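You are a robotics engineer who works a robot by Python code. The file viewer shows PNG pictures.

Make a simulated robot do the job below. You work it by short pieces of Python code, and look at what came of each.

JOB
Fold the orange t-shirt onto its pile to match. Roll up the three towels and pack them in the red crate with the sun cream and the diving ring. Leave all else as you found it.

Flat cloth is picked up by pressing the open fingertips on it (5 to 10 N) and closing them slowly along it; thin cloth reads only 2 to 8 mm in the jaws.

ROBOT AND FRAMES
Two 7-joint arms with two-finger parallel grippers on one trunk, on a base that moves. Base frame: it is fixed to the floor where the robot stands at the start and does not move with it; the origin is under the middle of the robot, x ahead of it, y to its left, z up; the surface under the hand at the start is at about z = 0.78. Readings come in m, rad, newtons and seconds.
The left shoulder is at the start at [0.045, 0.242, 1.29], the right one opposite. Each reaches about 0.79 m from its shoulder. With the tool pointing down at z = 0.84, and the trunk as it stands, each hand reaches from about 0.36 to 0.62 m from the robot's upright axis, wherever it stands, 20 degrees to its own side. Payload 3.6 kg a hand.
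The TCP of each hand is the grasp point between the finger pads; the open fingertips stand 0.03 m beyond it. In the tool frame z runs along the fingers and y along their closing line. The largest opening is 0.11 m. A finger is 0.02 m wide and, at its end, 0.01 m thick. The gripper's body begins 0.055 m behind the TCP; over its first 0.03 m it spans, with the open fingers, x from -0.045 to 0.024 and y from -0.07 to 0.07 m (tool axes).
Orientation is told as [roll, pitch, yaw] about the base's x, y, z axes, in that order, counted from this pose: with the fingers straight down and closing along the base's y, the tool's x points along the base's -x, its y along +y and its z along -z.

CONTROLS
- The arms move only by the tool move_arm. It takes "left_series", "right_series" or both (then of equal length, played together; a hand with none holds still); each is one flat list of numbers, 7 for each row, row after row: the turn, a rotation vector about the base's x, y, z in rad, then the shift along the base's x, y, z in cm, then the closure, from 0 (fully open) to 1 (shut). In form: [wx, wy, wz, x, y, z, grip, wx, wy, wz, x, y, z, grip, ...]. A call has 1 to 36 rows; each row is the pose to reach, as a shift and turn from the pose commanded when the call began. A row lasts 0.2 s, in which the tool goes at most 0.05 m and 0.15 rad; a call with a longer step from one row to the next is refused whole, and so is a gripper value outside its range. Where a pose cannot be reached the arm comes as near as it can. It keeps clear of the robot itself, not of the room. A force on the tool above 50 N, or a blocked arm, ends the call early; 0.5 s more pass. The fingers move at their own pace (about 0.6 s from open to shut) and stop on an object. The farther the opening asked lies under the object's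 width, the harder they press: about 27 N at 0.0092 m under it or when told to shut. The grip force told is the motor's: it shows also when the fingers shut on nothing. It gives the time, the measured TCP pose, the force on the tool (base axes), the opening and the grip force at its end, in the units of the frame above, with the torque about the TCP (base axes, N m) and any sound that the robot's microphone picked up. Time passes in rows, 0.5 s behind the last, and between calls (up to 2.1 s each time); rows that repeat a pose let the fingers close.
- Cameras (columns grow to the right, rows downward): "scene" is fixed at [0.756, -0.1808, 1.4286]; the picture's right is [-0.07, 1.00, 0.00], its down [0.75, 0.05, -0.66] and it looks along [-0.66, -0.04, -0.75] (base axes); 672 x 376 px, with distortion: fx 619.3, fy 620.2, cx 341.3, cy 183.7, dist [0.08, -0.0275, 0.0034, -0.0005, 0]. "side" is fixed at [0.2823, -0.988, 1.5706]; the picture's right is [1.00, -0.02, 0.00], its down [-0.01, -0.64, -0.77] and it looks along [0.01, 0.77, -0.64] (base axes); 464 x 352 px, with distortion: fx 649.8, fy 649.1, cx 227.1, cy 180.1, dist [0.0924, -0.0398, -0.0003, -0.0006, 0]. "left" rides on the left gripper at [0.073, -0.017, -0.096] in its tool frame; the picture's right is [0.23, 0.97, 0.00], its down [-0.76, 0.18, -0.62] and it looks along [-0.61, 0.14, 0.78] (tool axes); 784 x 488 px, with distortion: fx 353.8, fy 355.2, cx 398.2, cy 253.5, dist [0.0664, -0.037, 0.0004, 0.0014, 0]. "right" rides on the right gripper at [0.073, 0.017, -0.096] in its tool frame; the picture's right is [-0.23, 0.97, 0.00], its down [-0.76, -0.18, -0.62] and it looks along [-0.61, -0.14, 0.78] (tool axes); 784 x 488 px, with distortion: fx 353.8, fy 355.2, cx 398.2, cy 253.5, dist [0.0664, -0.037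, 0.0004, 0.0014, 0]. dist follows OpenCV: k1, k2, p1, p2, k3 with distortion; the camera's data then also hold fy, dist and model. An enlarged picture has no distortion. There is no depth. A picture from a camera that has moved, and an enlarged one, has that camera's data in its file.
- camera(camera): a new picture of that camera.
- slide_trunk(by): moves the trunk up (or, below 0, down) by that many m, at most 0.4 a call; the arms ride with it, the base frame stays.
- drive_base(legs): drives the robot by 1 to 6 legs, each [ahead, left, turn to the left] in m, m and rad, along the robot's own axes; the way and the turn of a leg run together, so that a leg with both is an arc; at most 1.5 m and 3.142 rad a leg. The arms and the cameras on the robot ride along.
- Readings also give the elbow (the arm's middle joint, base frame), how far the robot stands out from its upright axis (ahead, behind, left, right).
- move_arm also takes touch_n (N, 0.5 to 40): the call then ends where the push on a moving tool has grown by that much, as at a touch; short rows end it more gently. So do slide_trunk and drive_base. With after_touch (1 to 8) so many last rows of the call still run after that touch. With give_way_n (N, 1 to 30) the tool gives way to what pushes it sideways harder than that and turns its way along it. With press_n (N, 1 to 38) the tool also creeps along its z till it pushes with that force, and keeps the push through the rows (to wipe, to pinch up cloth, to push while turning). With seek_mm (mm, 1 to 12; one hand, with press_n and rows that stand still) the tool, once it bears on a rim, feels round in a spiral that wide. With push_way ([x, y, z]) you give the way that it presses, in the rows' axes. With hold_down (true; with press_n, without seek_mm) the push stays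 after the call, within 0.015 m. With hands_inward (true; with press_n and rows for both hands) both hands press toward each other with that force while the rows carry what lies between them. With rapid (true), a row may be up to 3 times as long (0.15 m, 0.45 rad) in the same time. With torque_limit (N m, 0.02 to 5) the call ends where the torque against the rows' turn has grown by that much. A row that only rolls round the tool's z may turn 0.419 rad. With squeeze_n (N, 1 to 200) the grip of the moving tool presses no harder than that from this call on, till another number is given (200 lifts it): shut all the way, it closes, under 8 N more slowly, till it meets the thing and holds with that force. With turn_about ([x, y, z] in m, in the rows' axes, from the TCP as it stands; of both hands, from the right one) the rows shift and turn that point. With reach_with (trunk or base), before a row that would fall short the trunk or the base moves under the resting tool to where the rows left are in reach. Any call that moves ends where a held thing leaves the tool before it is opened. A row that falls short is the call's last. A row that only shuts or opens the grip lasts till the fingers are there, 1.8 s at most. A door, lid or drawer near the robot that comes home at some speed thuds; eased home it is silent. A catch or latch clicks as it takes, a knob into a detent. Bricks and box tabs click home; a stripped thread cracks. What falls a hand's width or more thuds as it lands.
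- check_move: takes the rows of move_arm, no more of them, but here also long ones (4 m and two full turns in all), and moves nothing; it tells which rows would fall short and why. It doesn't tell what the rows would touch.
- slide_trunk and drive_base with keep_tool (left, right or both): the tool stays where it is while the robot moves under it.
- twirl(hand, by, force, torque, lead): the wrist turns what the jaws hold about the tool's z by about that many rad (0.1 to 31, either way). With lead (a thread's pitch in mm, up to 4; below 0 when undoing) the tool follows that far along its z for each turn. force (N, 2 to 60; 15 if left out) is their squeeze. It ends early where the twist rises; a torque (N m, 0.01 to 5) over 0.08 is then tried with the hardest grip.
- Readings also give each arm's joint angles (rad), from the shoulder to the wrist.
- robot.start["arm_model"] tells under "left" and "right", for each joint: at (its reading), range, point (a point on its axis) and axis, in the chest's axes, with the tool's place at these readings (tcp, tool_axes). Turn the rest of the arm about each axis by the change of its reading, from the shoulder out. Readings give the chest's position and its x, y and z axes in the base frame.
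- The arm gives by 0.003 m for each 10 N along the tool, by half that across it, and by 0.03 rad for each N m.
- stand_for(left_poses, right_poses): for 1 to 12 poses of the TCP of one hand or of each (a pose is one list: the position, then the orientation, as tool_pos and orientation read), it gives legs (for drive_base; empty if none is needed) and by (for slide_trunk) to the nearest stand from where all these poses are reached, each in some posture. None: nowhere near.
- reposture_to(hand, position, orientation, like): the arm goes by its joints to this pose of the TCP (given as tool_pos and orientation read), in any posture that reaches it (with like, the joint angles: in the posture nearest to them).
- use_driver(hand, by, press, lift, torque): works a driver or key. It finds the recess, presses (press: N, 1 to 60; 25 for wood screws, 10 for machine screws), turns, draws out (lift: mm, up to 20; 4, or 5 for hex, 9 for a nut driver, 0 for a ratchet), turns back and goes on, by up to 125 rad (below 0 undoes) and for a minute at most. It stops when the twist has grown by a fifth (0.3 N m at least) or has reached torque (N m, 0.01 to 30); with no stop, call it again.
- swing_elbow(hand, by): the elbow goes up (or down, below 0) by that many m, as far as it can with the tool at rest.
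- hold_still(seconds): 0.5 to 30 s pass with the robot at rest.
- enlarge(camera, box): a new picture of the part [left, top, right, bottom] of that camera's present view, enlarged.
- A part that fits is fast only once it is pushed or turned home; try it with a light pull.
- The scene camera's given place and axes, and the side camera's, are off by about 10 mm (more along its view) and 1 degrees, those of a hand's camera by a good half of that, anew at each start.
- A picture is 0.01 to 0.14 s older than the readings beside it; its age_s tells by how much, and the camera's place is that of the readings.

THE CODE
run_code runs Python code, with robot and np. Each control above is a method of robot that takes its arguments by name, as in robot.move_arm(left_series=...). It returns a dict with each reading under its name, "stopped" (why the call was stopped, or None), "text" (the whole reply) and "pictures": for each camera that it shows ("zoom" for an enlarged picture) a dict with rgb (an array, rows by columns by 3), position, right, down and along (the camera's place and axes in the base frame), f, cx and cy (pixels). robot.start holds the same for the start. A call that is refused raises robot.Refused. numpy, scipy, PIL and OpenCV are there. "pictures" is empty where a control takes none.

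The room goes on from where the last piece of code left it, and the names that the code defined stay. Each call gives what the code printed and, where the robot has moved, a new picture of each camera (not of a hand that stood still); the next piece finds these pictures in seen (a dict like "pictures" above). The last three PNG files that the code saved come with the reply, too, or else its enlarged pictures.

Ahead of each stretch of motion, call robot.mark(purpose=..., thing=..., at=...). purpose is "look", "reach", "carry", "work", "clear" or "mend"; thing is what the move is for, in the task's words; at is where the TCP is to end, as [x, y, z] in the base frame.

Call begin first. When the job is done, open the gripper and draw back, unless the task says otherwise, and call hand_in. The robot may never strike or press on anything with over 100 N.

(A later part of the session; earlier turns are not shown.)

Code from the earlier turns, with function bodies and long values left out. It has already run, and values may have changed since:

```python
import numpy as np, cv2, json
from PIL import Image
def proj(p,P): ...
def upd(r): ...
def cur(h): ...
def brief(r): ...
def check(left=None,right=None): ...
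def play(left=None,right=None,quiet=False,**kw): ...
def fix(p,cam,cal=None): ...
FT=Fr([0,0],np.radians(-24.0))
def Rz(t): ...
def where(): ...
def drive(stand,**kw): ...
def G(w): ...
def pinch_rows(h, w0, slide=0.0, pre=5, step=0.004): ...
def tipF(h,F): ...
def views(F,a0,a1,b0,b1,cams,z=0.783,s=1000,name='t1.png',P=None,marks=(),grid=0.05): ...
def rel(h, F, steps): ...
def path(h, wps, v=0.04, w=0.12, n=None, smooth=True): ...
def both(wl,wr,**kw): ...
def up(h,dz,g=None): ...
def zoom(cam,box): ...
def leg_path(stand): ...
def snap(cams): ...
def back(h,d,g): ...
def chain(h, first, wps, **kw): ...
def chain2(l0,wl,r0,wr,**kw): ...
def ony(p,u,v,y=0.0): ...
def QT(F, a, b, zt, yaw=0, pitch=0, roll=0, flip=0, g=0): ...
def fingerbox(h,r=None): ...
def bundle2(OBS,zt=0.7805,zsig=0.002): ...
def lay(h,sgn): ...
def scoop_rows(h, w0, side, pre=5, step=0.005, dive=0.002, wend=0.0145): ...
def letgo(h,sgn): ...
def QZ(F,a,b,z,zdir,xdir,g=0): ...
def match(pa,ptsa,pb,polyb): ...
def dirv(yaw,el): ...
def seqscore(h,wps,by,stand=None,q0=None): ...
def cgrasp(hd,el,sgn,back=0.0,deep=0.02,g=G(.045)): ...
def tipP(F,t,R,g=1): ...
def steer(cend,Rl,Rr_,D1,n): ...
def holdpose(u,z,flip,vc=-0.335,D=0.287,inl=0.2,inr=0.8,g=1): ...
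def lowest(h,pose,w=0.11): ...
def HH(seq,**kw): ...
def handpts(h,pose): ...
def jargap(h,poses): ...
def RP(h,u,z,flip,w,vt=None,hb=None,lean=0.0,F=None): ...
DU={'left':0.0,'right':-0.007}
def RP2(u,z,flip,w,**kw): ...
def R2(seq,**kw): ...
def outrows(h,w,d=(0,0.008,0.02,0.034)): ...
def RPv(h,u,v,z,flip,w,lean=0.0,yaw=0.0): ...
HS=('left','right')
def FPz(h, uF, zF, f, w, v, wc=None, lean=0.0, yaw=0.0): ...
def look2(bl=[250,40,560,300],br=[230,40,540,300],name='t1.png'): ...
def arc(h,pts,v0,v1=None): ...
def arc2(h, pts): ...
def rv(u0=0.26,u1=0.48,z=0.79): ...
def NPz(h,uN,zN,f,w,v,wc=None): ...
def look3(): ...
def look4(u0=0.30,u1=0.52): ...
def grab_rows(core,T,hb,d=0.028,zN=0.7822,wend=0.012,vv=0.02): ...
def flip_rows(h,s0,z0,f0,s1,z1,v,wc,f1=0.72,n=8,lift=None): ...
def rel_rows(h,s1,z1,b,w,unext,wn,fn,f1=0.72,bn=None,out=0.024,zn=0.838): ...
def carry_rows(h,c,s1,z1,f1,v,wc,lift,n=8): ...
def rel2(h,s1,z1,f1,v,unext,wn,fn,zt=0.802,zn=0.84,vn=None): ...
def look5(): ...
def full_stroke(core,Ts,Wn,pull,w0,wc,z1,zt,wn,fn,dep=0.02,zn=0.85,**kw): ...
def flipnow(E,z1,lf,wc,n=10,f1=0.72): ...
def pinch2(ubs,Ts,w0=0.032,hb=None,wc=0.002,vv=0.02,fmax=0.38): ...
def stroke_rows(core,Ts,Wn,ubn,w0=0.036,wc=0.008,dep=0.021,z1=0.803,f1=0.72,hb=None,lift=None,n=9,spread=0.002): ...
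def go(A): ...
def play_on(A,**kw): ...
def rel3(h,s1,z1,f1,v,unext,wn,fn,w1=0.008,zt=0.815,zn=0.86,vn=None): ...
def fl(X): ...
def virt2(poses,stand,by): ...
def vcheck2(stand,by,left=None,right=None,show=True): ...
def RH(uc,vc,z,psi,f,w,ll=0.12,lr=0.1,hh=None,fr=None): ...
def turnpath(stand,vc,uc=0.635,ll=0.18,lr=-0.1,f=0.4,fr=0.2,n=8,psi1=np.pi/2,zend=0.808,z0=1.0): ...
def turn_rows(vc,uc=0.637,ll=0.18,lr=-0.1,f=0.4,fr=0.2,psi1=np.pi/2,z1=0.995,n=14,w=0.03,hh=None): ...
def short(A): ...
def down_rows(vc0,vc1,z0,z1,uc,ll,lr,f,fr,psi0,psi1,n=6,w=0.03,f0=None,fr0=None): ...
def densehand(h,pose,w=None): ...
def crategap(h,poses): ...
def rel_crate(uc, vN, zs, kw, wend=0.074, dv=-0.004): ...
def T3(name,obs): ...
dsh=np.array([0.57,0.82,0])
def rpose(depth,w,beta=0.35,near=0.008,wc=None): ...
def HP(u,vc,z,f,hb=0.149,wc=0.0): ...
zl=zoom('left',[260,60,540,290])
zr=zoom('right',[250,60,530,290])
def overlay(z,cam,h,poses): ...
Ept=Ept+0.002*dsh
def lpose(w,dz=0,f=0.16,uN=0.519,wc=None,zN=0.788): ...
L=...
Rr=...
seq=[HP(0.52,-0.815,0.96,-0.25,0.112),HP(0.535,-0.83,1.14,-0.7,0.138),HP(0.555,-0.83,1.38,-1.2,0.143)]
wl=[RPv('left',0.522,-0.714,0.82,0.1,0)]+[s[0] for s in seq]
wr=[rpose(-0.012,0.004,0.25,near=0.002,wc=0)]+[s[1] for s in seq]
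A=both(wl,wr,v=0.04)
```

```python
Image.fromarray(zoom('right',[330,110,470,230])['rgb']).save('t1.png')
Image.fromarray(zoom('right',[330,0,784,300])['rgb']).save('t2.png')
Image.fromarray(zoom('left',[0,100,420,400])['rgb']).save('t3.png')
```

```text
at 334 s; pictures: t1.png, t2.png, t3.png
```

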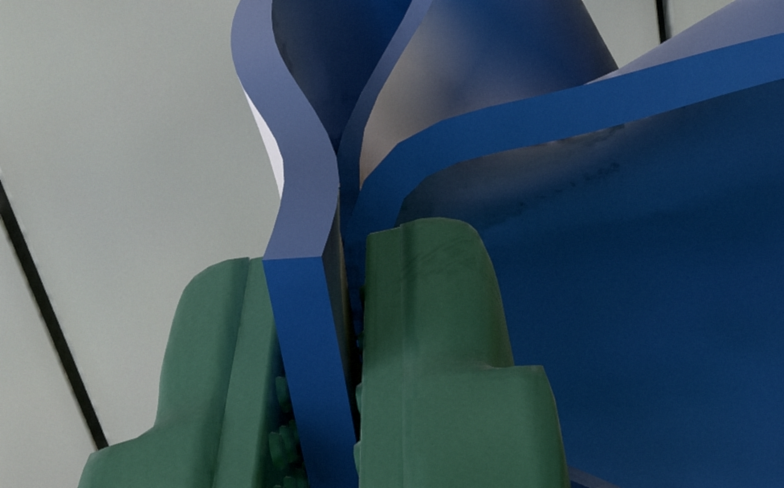

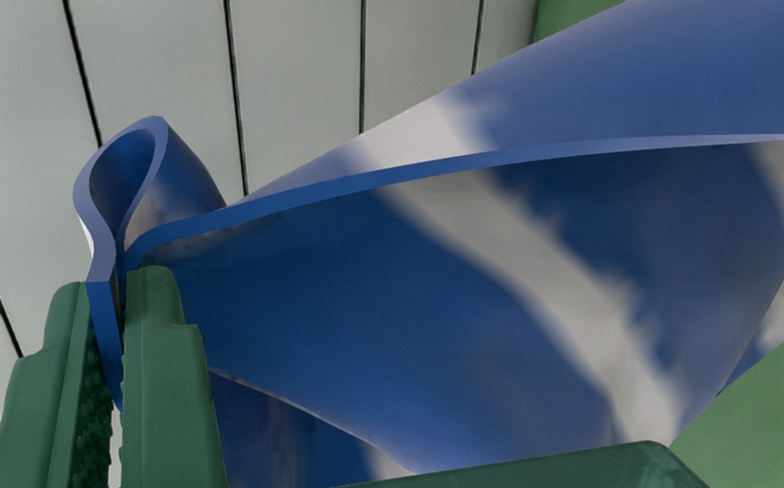

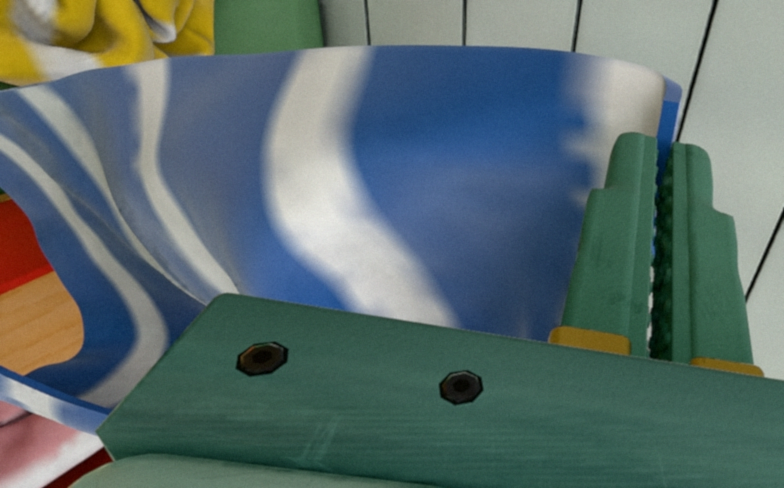

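```python
robot.mark(purpose='carry',thing='blue towel',at=list(FT.w(0.555,-0.27,1.45)))
r=upd(robot.slide_trunk(by=0.058));brief(r)
r=drive((0.025,-0.335,0.0))
print(tipF('left',FT),tipF('right',FT))
```

```text
t 335.3 stopped: None
  left [0.2042, -0.8412, 1.4437] [1.197, 0.002, -1.988] F [-0.8, 0.9, -3.5] open 0.0026 g 26.7 elb [0.0728, -0.556, 1.318]
  right [0.0878, -1.1039, 1.4469] [-1.201, 0.002, 1.152] F [1.8, 0.0, 0.5] open 0.0061 g 4.2 elb [-0.2139, -1.2391, 1.366]
  base [-0.3344, -0.8368, -0.414] chest [-0.2684, -0.865, 1.131] [0.8956, -0.3941, -0.2064] trunk [-0.241, 0.522]
t 339.2 stopped: None
  left [0.4244, -0.3245, 1.4452] [1.197, 0.002, -1.995] F [-1.1, 1.6, -3.4] open 0.0026 g 27.2 elb [0.2971, -0.038, 1.3189]
  right [0.3065, -0.5853, 1.4488] [-1.202, 0.002, 1.147] F [1.4, 0.4, 0.6] open 0.0061 g 4.4 elb [0.0048, -0.7179, 1.3668]
  base [-0.1189, -0.3149, -0.421] chest [-0.0475, -0.3443, 1.1313] [0.8929, -0.4006, -0.2055] trunk [-0.241, 0.522]
stand [ 0.019 -0.336 -0.002]
[ 0.54762289 -0.12395327  1.43424545] [ 0.54604705 -0.4101926   1.43798523]
at 339 s; pictures: scene, right, left, side
```

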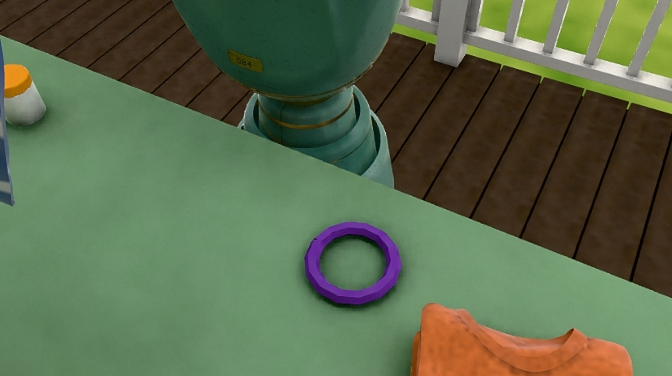

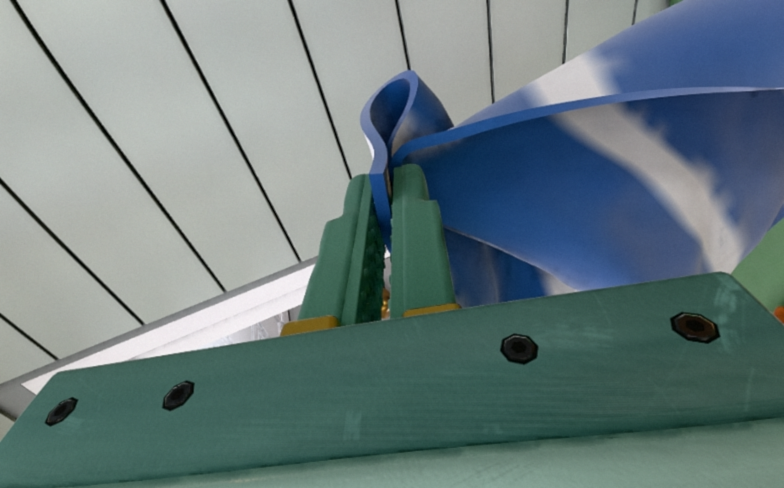

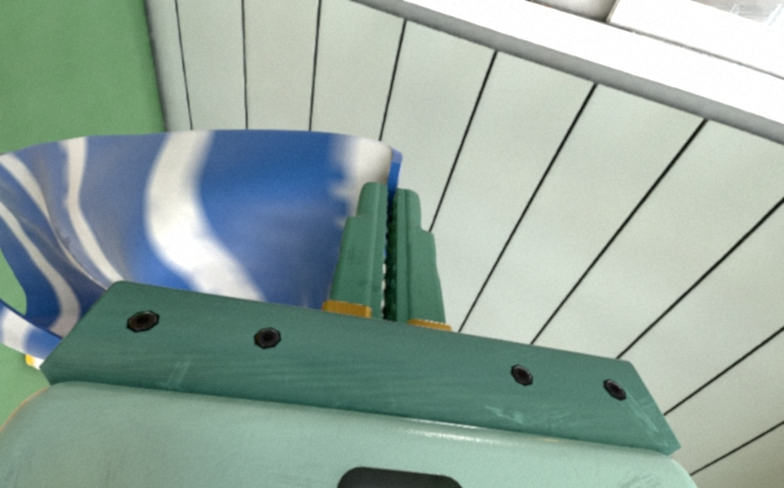

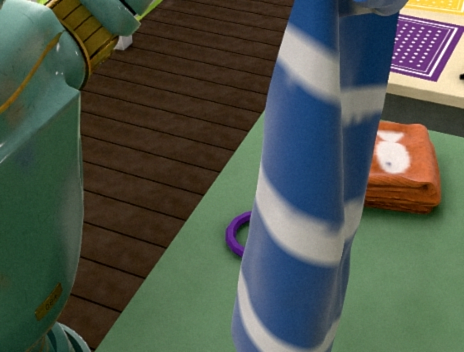

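```python
vc=-0.30
seq=[HP(0.70,vc,1.33,-1.2,0.143),HP(0.66,vc,1.13,-0.9,0.143),HP(0.54,vc,0.92,-0.55,0.141),HP(0.45,vc,0.808,-0.4,0.139)]
A=both([s[0] for s in seq],[s[1] for s in seq],v=0.045)
robot.mark(purpose='mend',thing='blue towel',at=list(FT.w(0.44,vc,0.835)))
print(len(A['left']));r=go(A)
Image.fromarray(zoom('right',[270,60,500,240])['rgb']).save('t1.png')
```

```text
17
every row is in reach
t 343.3 stopped: None
  left [0.3339, -0.3251, 0.8354] [0.399, 0.0, -1.988] F [-0.3, 0.1, -0.6] open 0.0026 g 27.4 elb [0.3571, -0.0258, 1.064]
  right [0.2215, -0.5792, 0.8358] [-0.4, 0.002, 1.147] F [0.2, 0.3, 0.0] open 0.0056 g 2.6 elb [0.062, -0.815, 1.0739]
  base [-0.119, -0.3152, -0.421] chest [-0.0478, -0.3443, 1.1321] [0.893, -0.4007, -0.2048] trunk [-0.241, 0.522]
  > left joints allow a turn about the tool's z of: [3.84, -2.443]
  > right joints allow a turn about the tool's z of: [0.175, -6.283]
at 343 s; pictures: scene, right, left, side, t1.png
```

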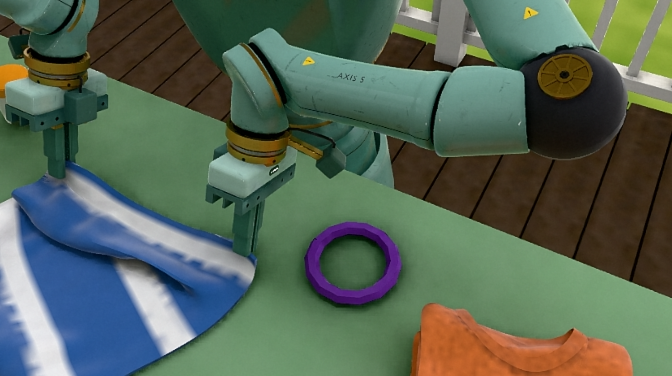

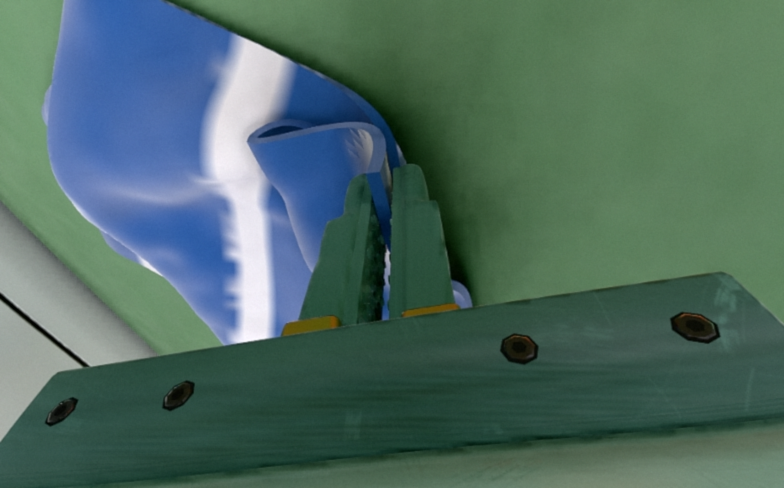

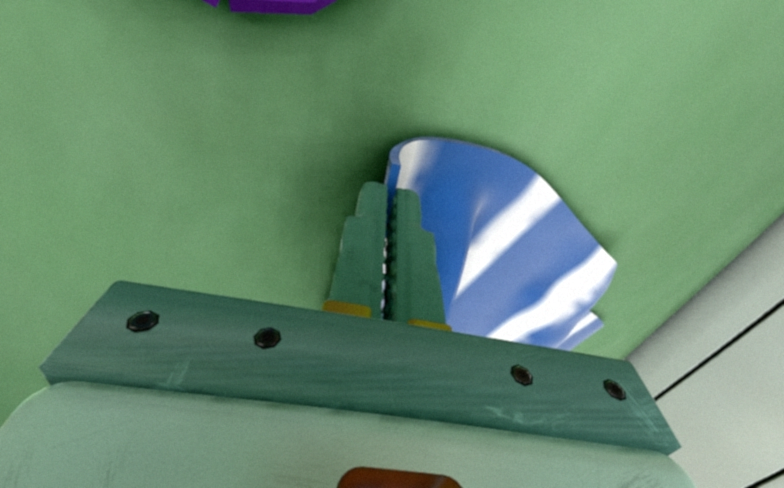

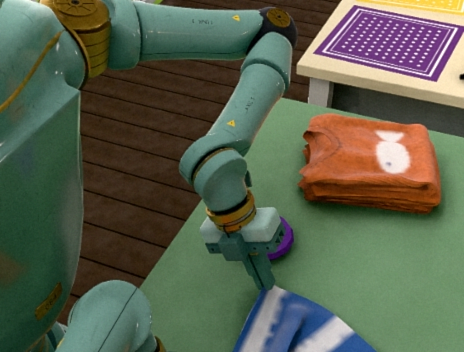

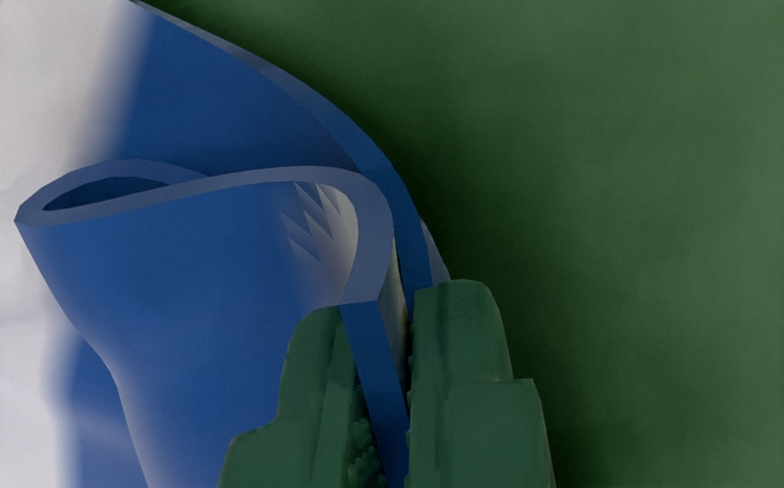

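```python
v=vc-0.139
Rr=[RPv('right',0.452,v,0.802,-0.4,0),RPv('right',0.454,v,0.797,-0.4,0.012),RPv('right',0.452,v,0.799,-0.4,0.012),RPv('right',0.449,v,0.803,-0.4,0.012),RPv('right',0.447,v,0.806,-0.4,0.012)]
c=check(right=Rr);r=play(right=Rr)
Image.fromarray(zoom('right',[290,90,480,240])['rgb']).save('t1.png')
Image.fromarray(zoom('scene',[0,130,130,240])['rgb']).save('t2.png')
```

```text
every row is in reach
t 344.6 stopped: None
  left [0.3341, -0.3251, 0.8359] [0.399, 0.0, -1.988] F [-0.6, -0.1, -0.4] open 0.0026 g 27.4 elb [0.3581, -0.0259, 1.063]
  right [0.2189, -0.5783, 0.8336] [-0.4, 0.002, 1.155] F [0.1, 0.1, 0.0] open 0.0115 g 0.5 elb [0.0638, -0.8151, 1.0749]
  base [-0.119, -0.3152, -0.421] chest [-0.0472, -0.3444, 1.1307] [0.8928, -0.4005, -0.206] trunk [-0.241, 0.522]
  > right joints allow a turn about the tool's z of: [0.175, -6.283]
at 345 s; pictures: scene, right, side, t1.png, t2.png
```

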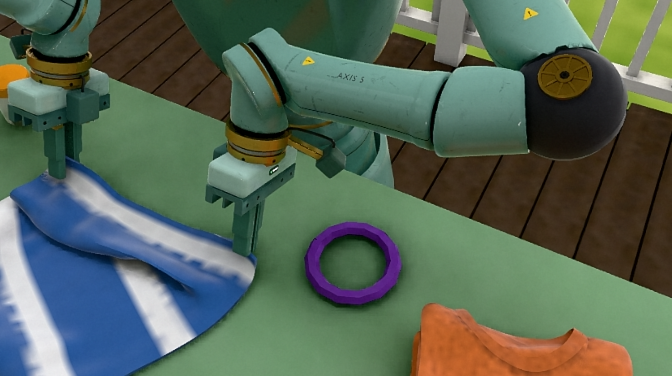

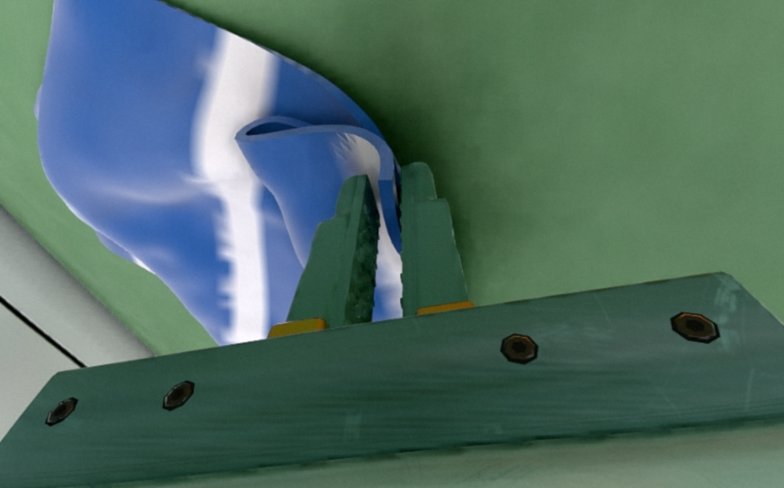

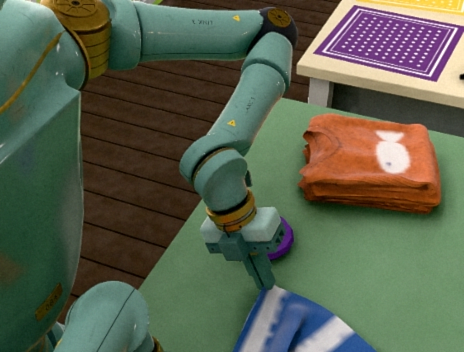

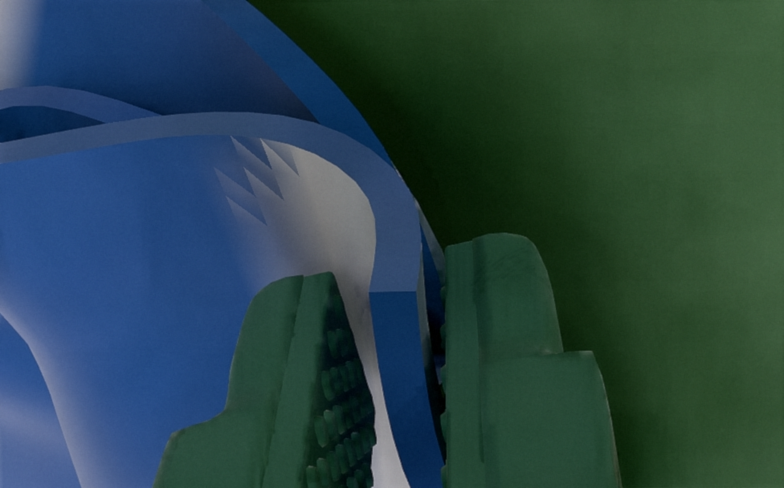

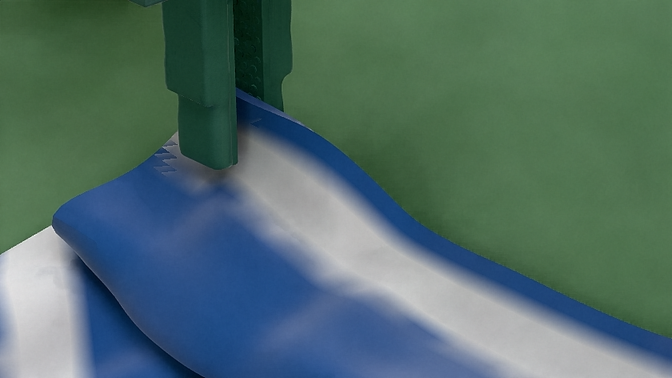

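```python
Rr=[RPv('right',0.443,v,0.808,-0.4,0.012),RPv('right',0.439,v,0.809,-0.4,0.012)]
r=play(right=Rr)
Image.fromarray(zoom('right',[290,90,480,240])['rgb']).save('t1.png')
Image.fromarray(zoom('scene',[0,130,130,240])['rgb']).save('t2.png')
```

```text
t 345.5 stopped: None
  left [0.334, -0.3252, 0.8359] [0.399, 0.0, -1.988] F [-0.6, 0.0, -0.4] open 0.0026 g 27.2 elb [0.3581, -0.0259, 1.063]
  right [0.2122, -0.5742, 0.8365] [-0.4, 0.002, 1.155] F [0.7, 0.2, 0.2] open 0.0115 g 0.0 elb [0.0652, -0.814, 1.0759]
  base [-0.119, -0.3152, -0.421] chest [-0.0472, -0.3444, 1.1307] [0.8928, -0.4005, -0.206] trunk [-0.241, 0.522]
  > right joints allow a turn about the tool's z of: [0.0, -6.283]
at 346 s; pictures: scene, right, side, t1.png, t2.png
```

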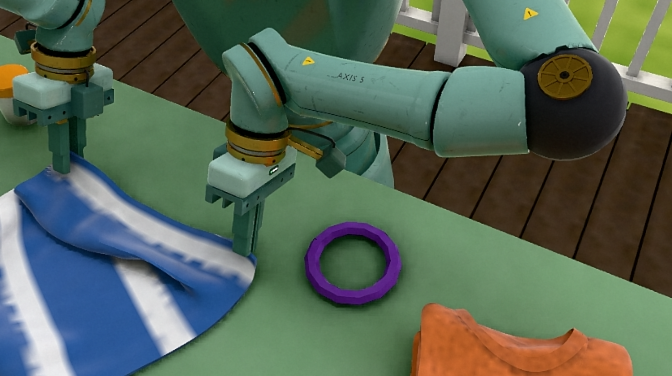

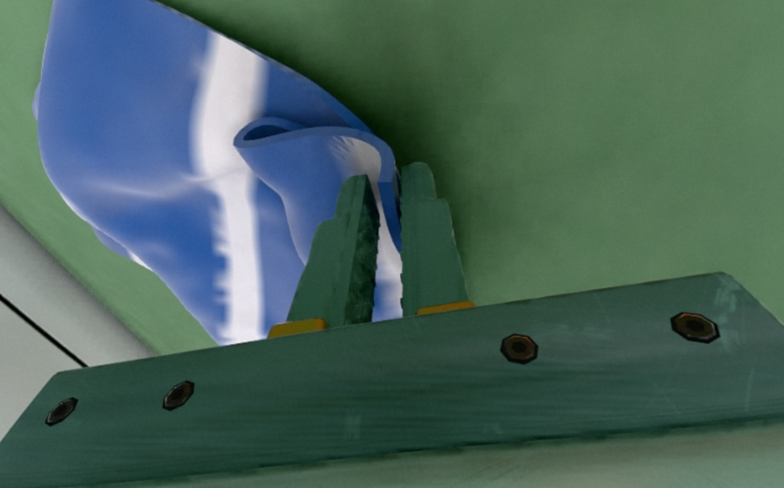

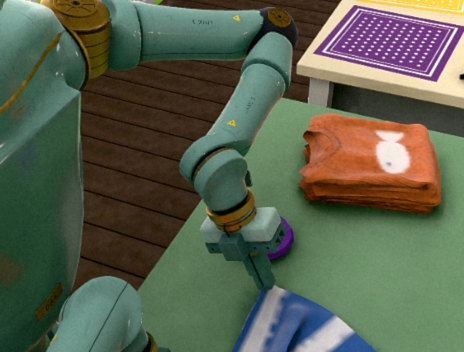

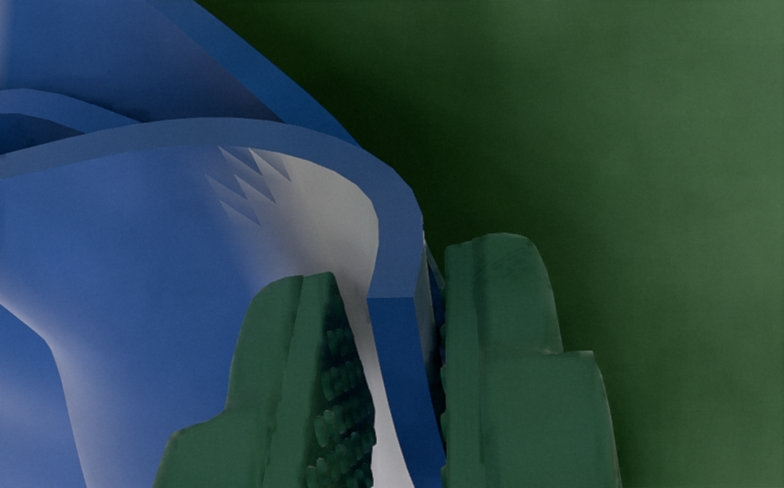

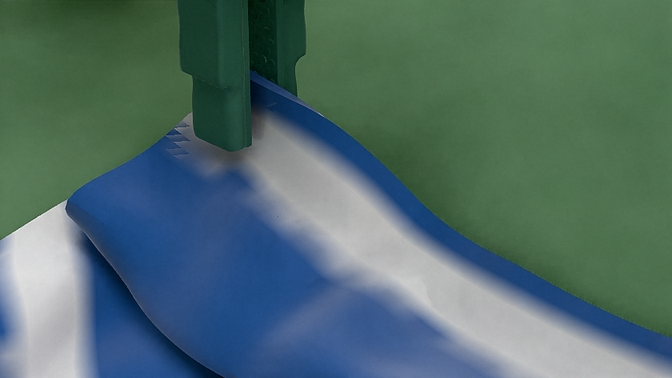

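```python
Rr=[RPv('right',0.439,v,0.814,-0.36,0.012),RPv('right',0.440,v,0.820,-0.32,0.012)]
r=play(right=Rr)
Image.fromarray(zoom('right',[290,90,480,240])['rgb']).save('t1.png')
Image.fromarray(zoom('scene',[0,120,130,230])['rgb']).save('t2.png')
```

```text
t 346.4 stopped: None
  left [0.334, -0.3252, 0.8358] [0.399, 0.0, -1.988] F [-0.5, -0.4, -0.6] open 0.0026 g 27.1 elb [0.3571, -0.0261, 1.0641]
  right [0.2148, -0.5765, 0.8482] [-0.327, -0.004, 1.146] F [0.4, 0.2, 0.2] open 0.0115 g 0.1 elb [0.0611, -0.8181, 1.085]
  base [-0.119, -0.3152, -0.421] chest [-0.0479, -0.3443, 1.132] [0.8931, -0.4007, -0.2044] trunk [-0.241, 0.522]
  > right joints allow a turn about the tool's z of: [0.349, -6.283]
at 346 s; pictures: scene, right, side, t1.png, t2.png
```

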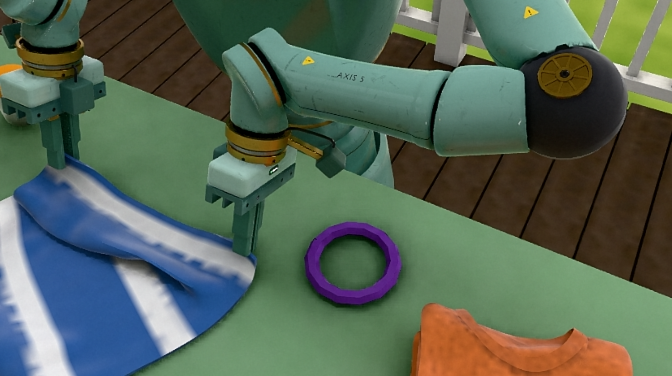

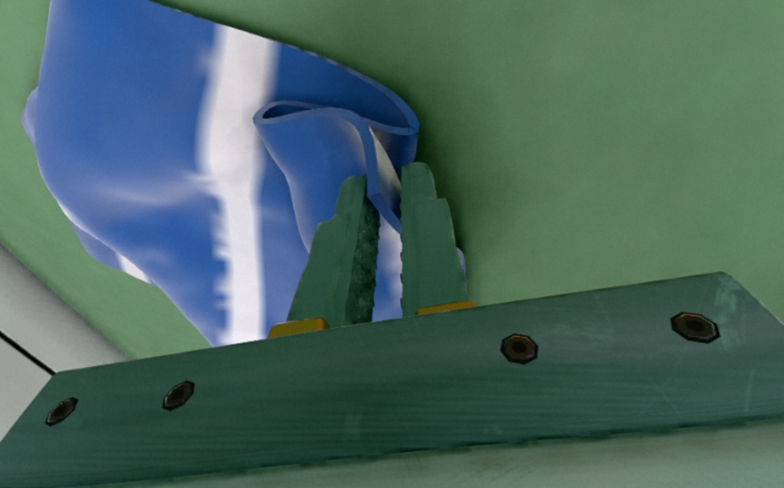

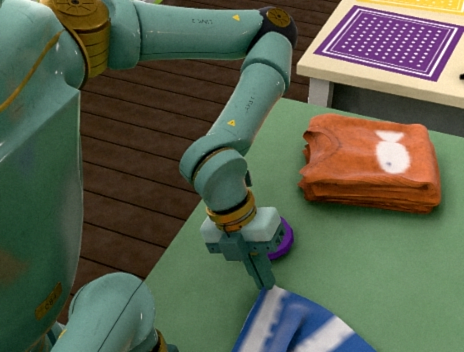

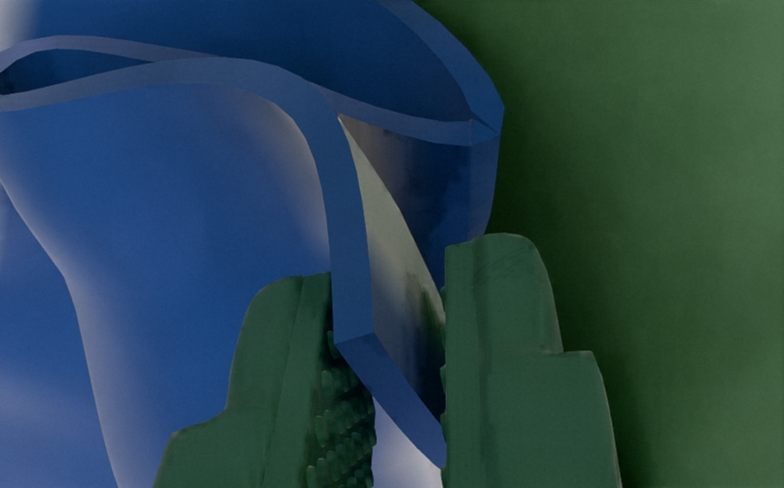

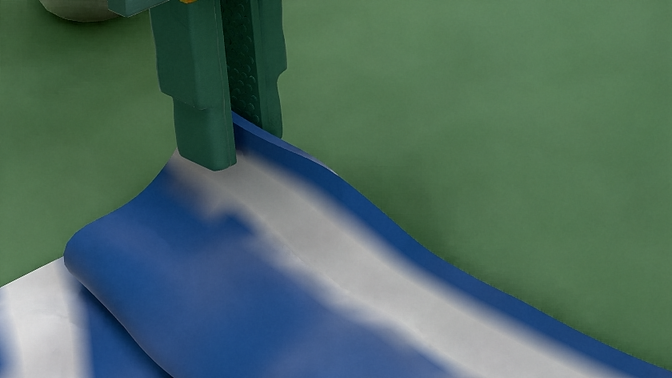

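```python
r=play(right=[RPv('right',0.440,v,0.819,-0.32,0.0)]*2,squeeze_n=200)
seq=[HP(0.47,vc,0.92,-0.5,0.14),HP(0.62,vc,1.17,-0.95,0.142),HP(0.78,-0.305,1.385,-1.3,0.143)]
A=both([s[0] for s in seq],[s[1] for s in seq],v=0.045)
robot.mark(purpose='work',thing='blue towel',at=list(FT.w(0.75,vc,1.39)))
if r['right_opening']>0.0015 and r['right_gripper_force']>8: r=go(A)
```

```text
t 347.2 stopped: None
  left [0.334, -0.3252, 0.8357] [0.399, 0.0, -1.988] F [-0.5, -0.5, -0.5] open 0.0026 g 26.8 elb [0.3571, -0.0261, 1.0641]
  right [0.2147, -0.576, 0.8476] [-0.318, 0.0, 1.156] F [0.2, 0.2, -0.3] open 0.0035 g 7.0 elb [0.062, -0.8181, 1.085]
  base [-0.119, -0.3152, -0.421] chest [-0.0476, -0.3443, 1.1319] [0.8931, -0.4007, -0.2048] trunk [-0.241, 0.522]
  > right joints allow a turn about the tool's z of: [0.349, -6.283]
at 347 s; pictures: scene, right, side
```

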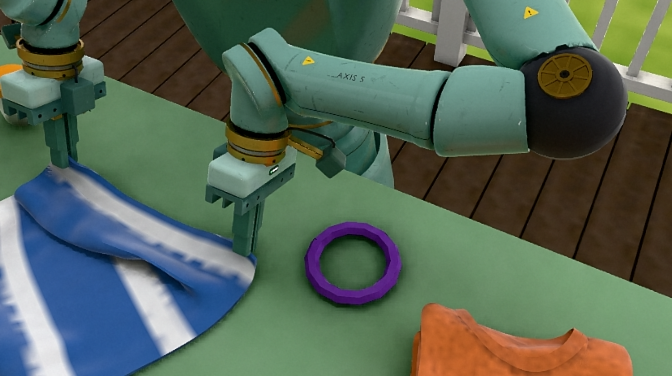

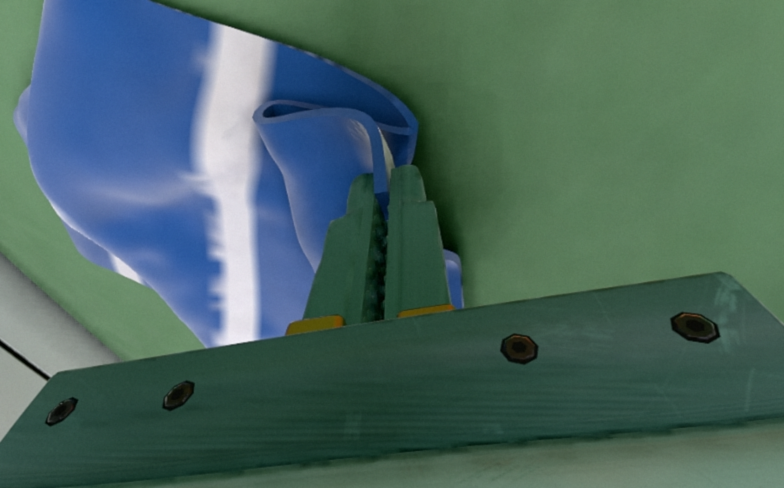

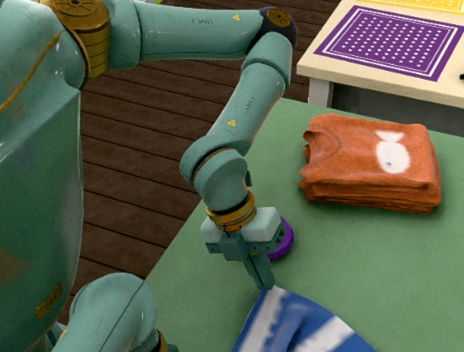

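```python
r=go(A)
```

```text
every row is in reach
t 350.8 stopped: None
  left [0.6216, -0.453, 1.3927] [1.295, 0.002, -1.991] F [-0.8, 1.4, -4.3] open 0.0026 g 27.2 elb [0.3439, -0.1749, 1.267]
  right [0.5039, -0.7153, 1.3937] [-1.29, -0.002, 1.154] F [1.7, 0.2, 0.6] open 0.0035 g 6.9 elb [0.1002, -0.708, 1.2902]
  base [-0.119, -0.3152, -0.421] chest [-0.0474, -0.3444, 1.1316] [0.893, -0.4006, -0.2052] trunk [-0.241, 0.522]
  > left joints allow a turn about the tool's z of: [2.443, -3.665]
  > right joints allow a turn about the tool's z of: [1.222, -5.236]
at 351 s; pictures: scene, right, left, side
```

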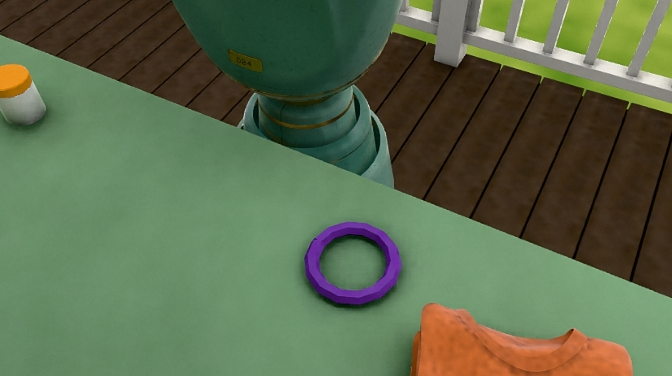

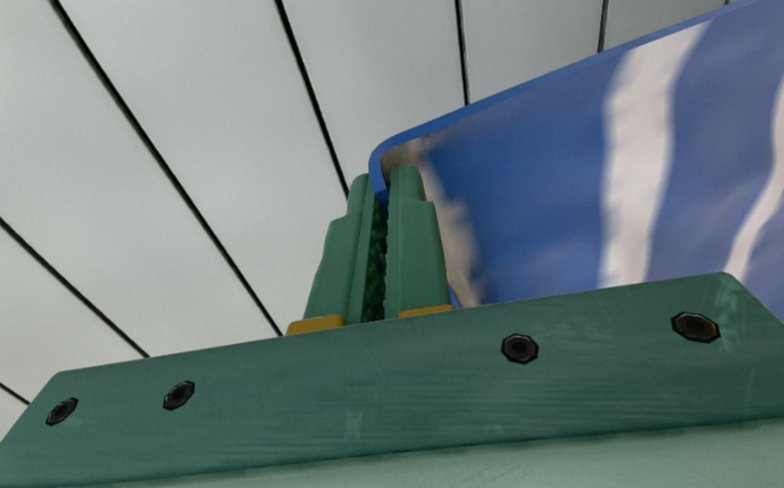

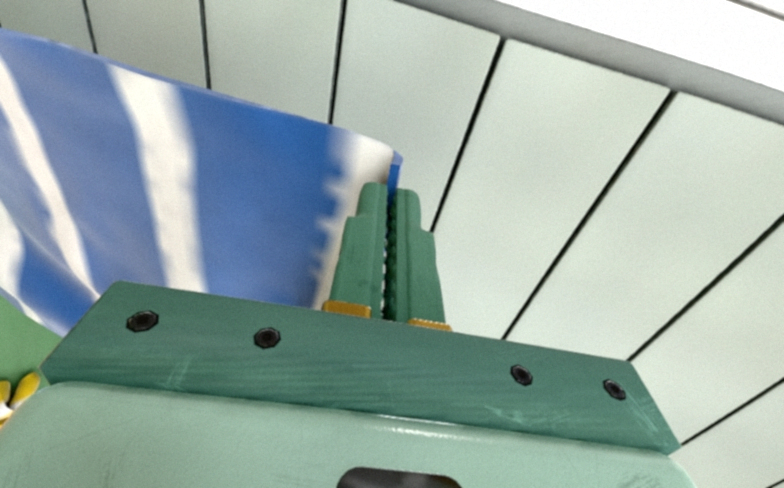

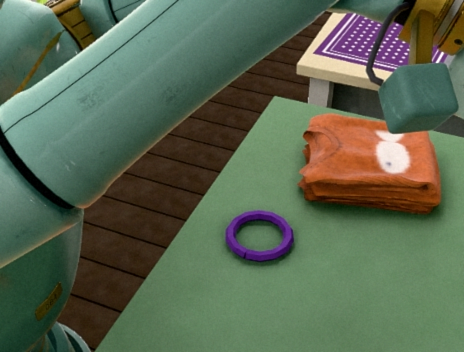

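```python
vc=-0.312
seq=[HP(0.85,vc,1.345,-1.38,0.147),HP(0.842,vc,1.295,-1.35,0.148),HP(0.80,vc,1.215,-1.25,0.148),HP(0.70,vc,1.095,-1.0,0.148),HP(0.55,vc,0.94,-0.6,0.148),HP(0.435,vc,0.825,-0.22,0.149),HP(0.405,vc,0.802,-0.1,0.149)]
A=both([s[0] for s in seq],[s[1] for s in seq],v=0.036)
A['right']=[(p+Rz(FT.th)@np.array([DU['right'],0,0]),R,g) for p,R,g in A['right']]
robot.mark(purpose='work',thing='blue towel',at=list(FT.w(0.40,vc,0.83)))
print(len(A['left']));r=go(A)
if r:
    P=snap(['scene','side','left','right']);views(FT,0.33,0.97,-0.56,-0.08,['left','right','scene'],z=0.784,s=1000,grid=0.05,name='t1.png',P=P)
```

```text
22
every row is in reach
t 355.7 stopped: None
  left [0.3003, -0.3126, 0.8326] [0.114, -0.004, -1.99] F [0.0, -0.5, -0.2] open 0.0026 g 26.9 elb [0.358, -0.0279, 1.0612]
  right [0.1729, -0.5807, 0.8314] [-0.112, 0.002, 1.154] F [0.1, 0.6, 0.3] open 0.0034 g 5.7 elb [0.0449, -0.831, 1.088]
  base [-0.119, -0.3152, -0.421] chest [-0.0474, -0.3442, 1.1314] [0.893, -0.4007, -0.2052] trunk [-0.241, 0.522]
  > left joints allow a turn about the tool's z of: [3.491, -2.443]
  > right joints allow a turn about the tool's z of: [0.524, -6.283]
at 356 s; pictures: scene, right, left, side, t1.png
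```

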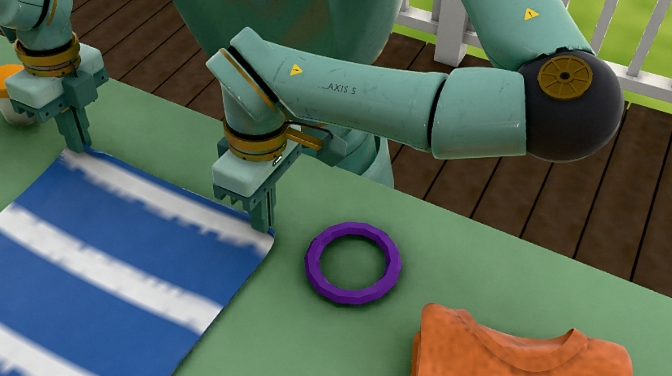

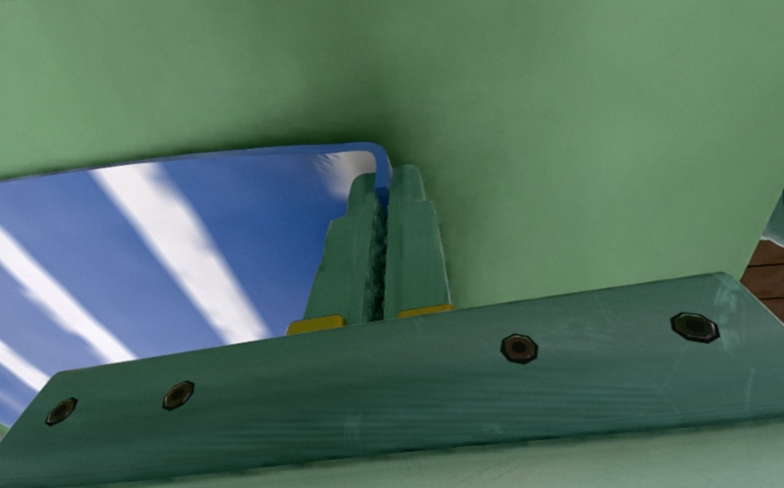

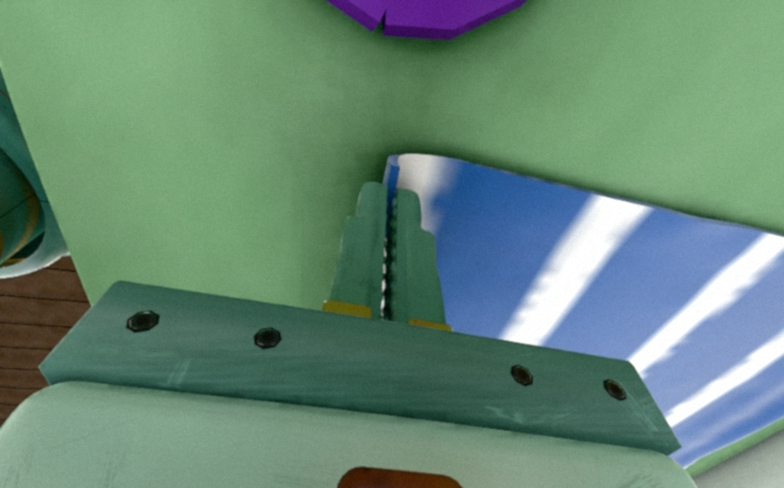

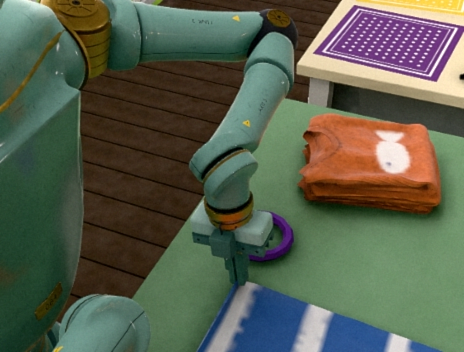

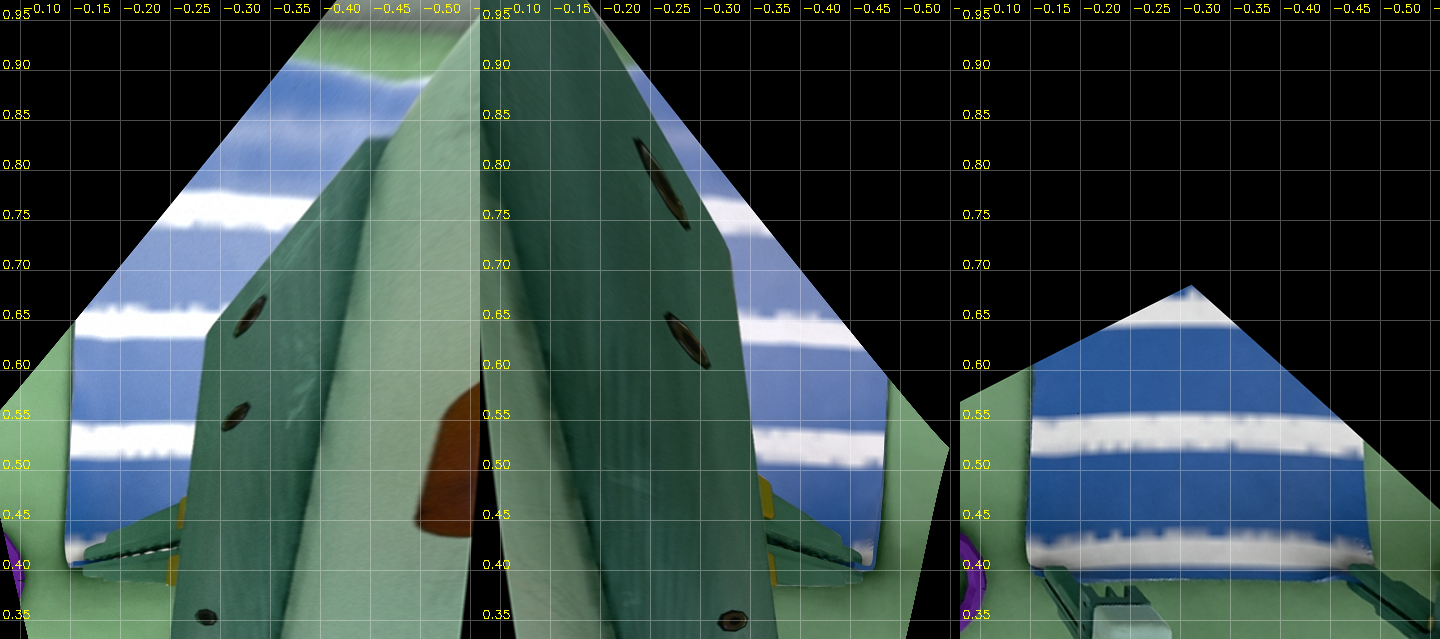

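```python
VT=-0.3125;HB=0.1515
A=flipnow({'left':0.474,'right':0.467},0.7995,0.024,{'left':0,'right':0},n=9,f1=0.72)
robot.mark(purpose='work',thing='blue towel',at=list(FT.w(0.49,VT,0.823)))
r=go(A)
def look6():
    look2([280,60,520,240],[280,60,520,240])
    a=zoom('scene',[20,110,320,300]);b_=zoom('side',[150,240,310,352])
    Image.fromarray(np.hstack([a['rgb'][:352],b_['rgb'][:352]])).save('t2.png')
if r: look6()
```

```text
every row is in reach
t 358.1 stopped: None
  left [0.386, -0.3467, 0.8219] [-0.73, -0.002, -1.988] F [-0.1, -3.3, 1.3] open 0.0026 g 27.1 elb [0.374, -0.1568, 1.0598]
  right [0.2555, -0.6244, 0.8221] [0.73, -0.005, 1.15] F [-0.5, 1.9, -0.5] open 0.0034 g 6.2 elb [0.1171, -0.7601, 1.0739]
  base [-0.119, -0.3152, -0.421] chest [-0.0474, -0.3445, 1.1314] [0.893, -0.4006, -0.2053] trunk [-0.241, 0.522]
  > left joints allow a turn about the tool's z of: [3.491, -3.142]
  > right joints allow a turn about the tool's z of: [1.396, -4.538]
at 358 s; pictures: scene, right, left, side, t1.png, t2.png
```

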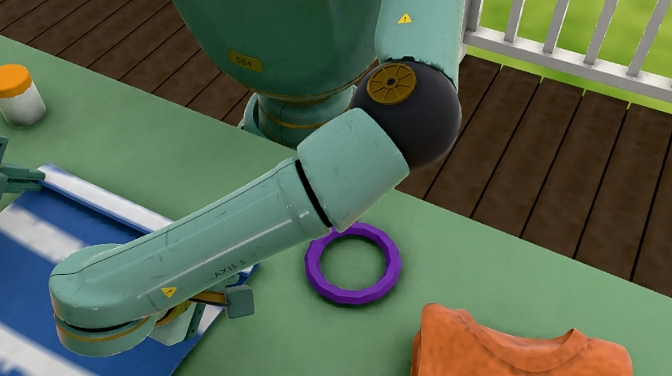

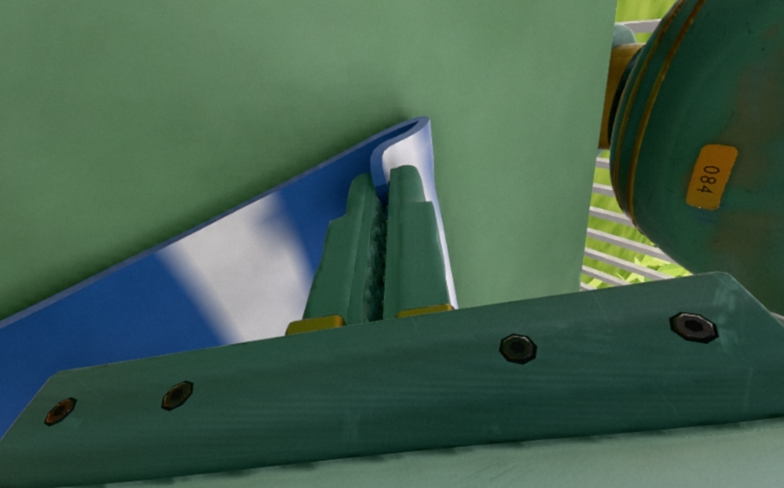

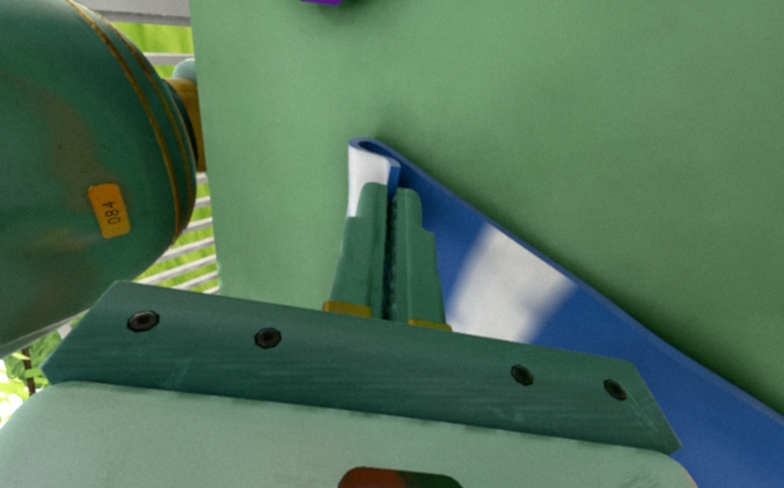

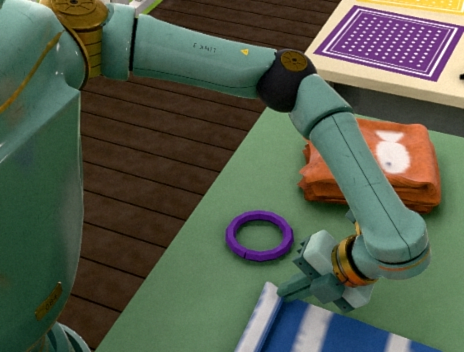

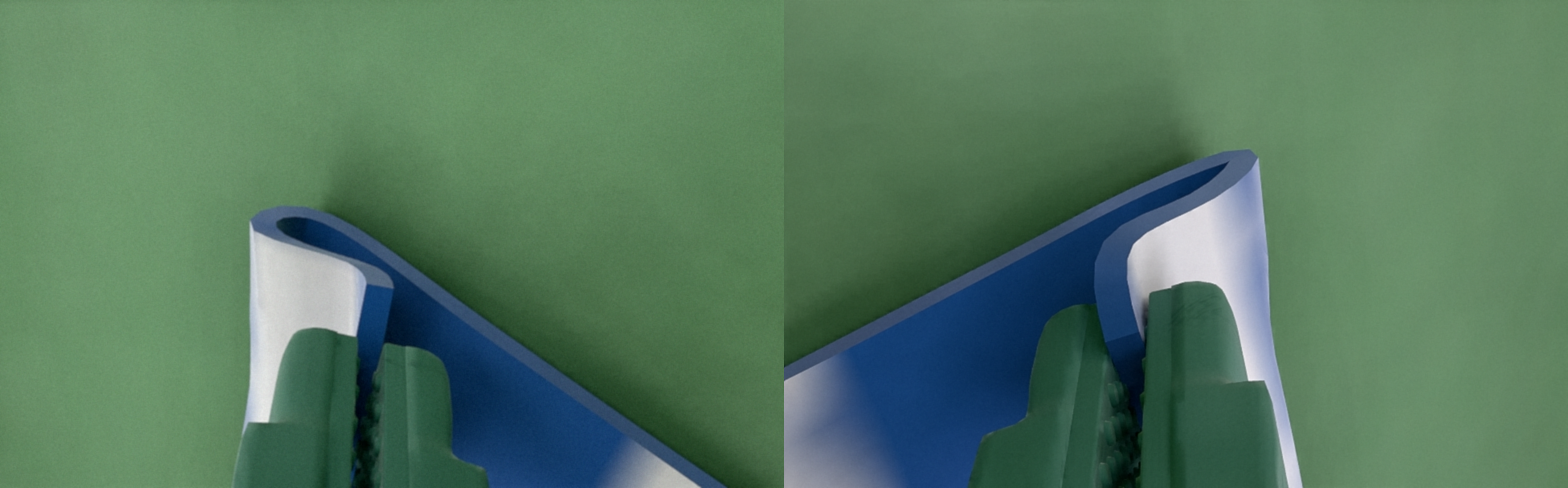

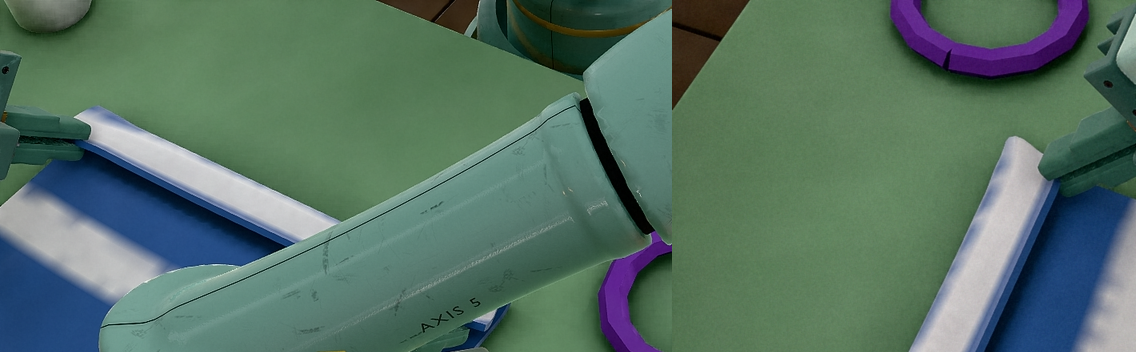

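```python
rv(0.39,0.59,z=0.79)
```

```text
at 358 s; pictures: t3.png
```

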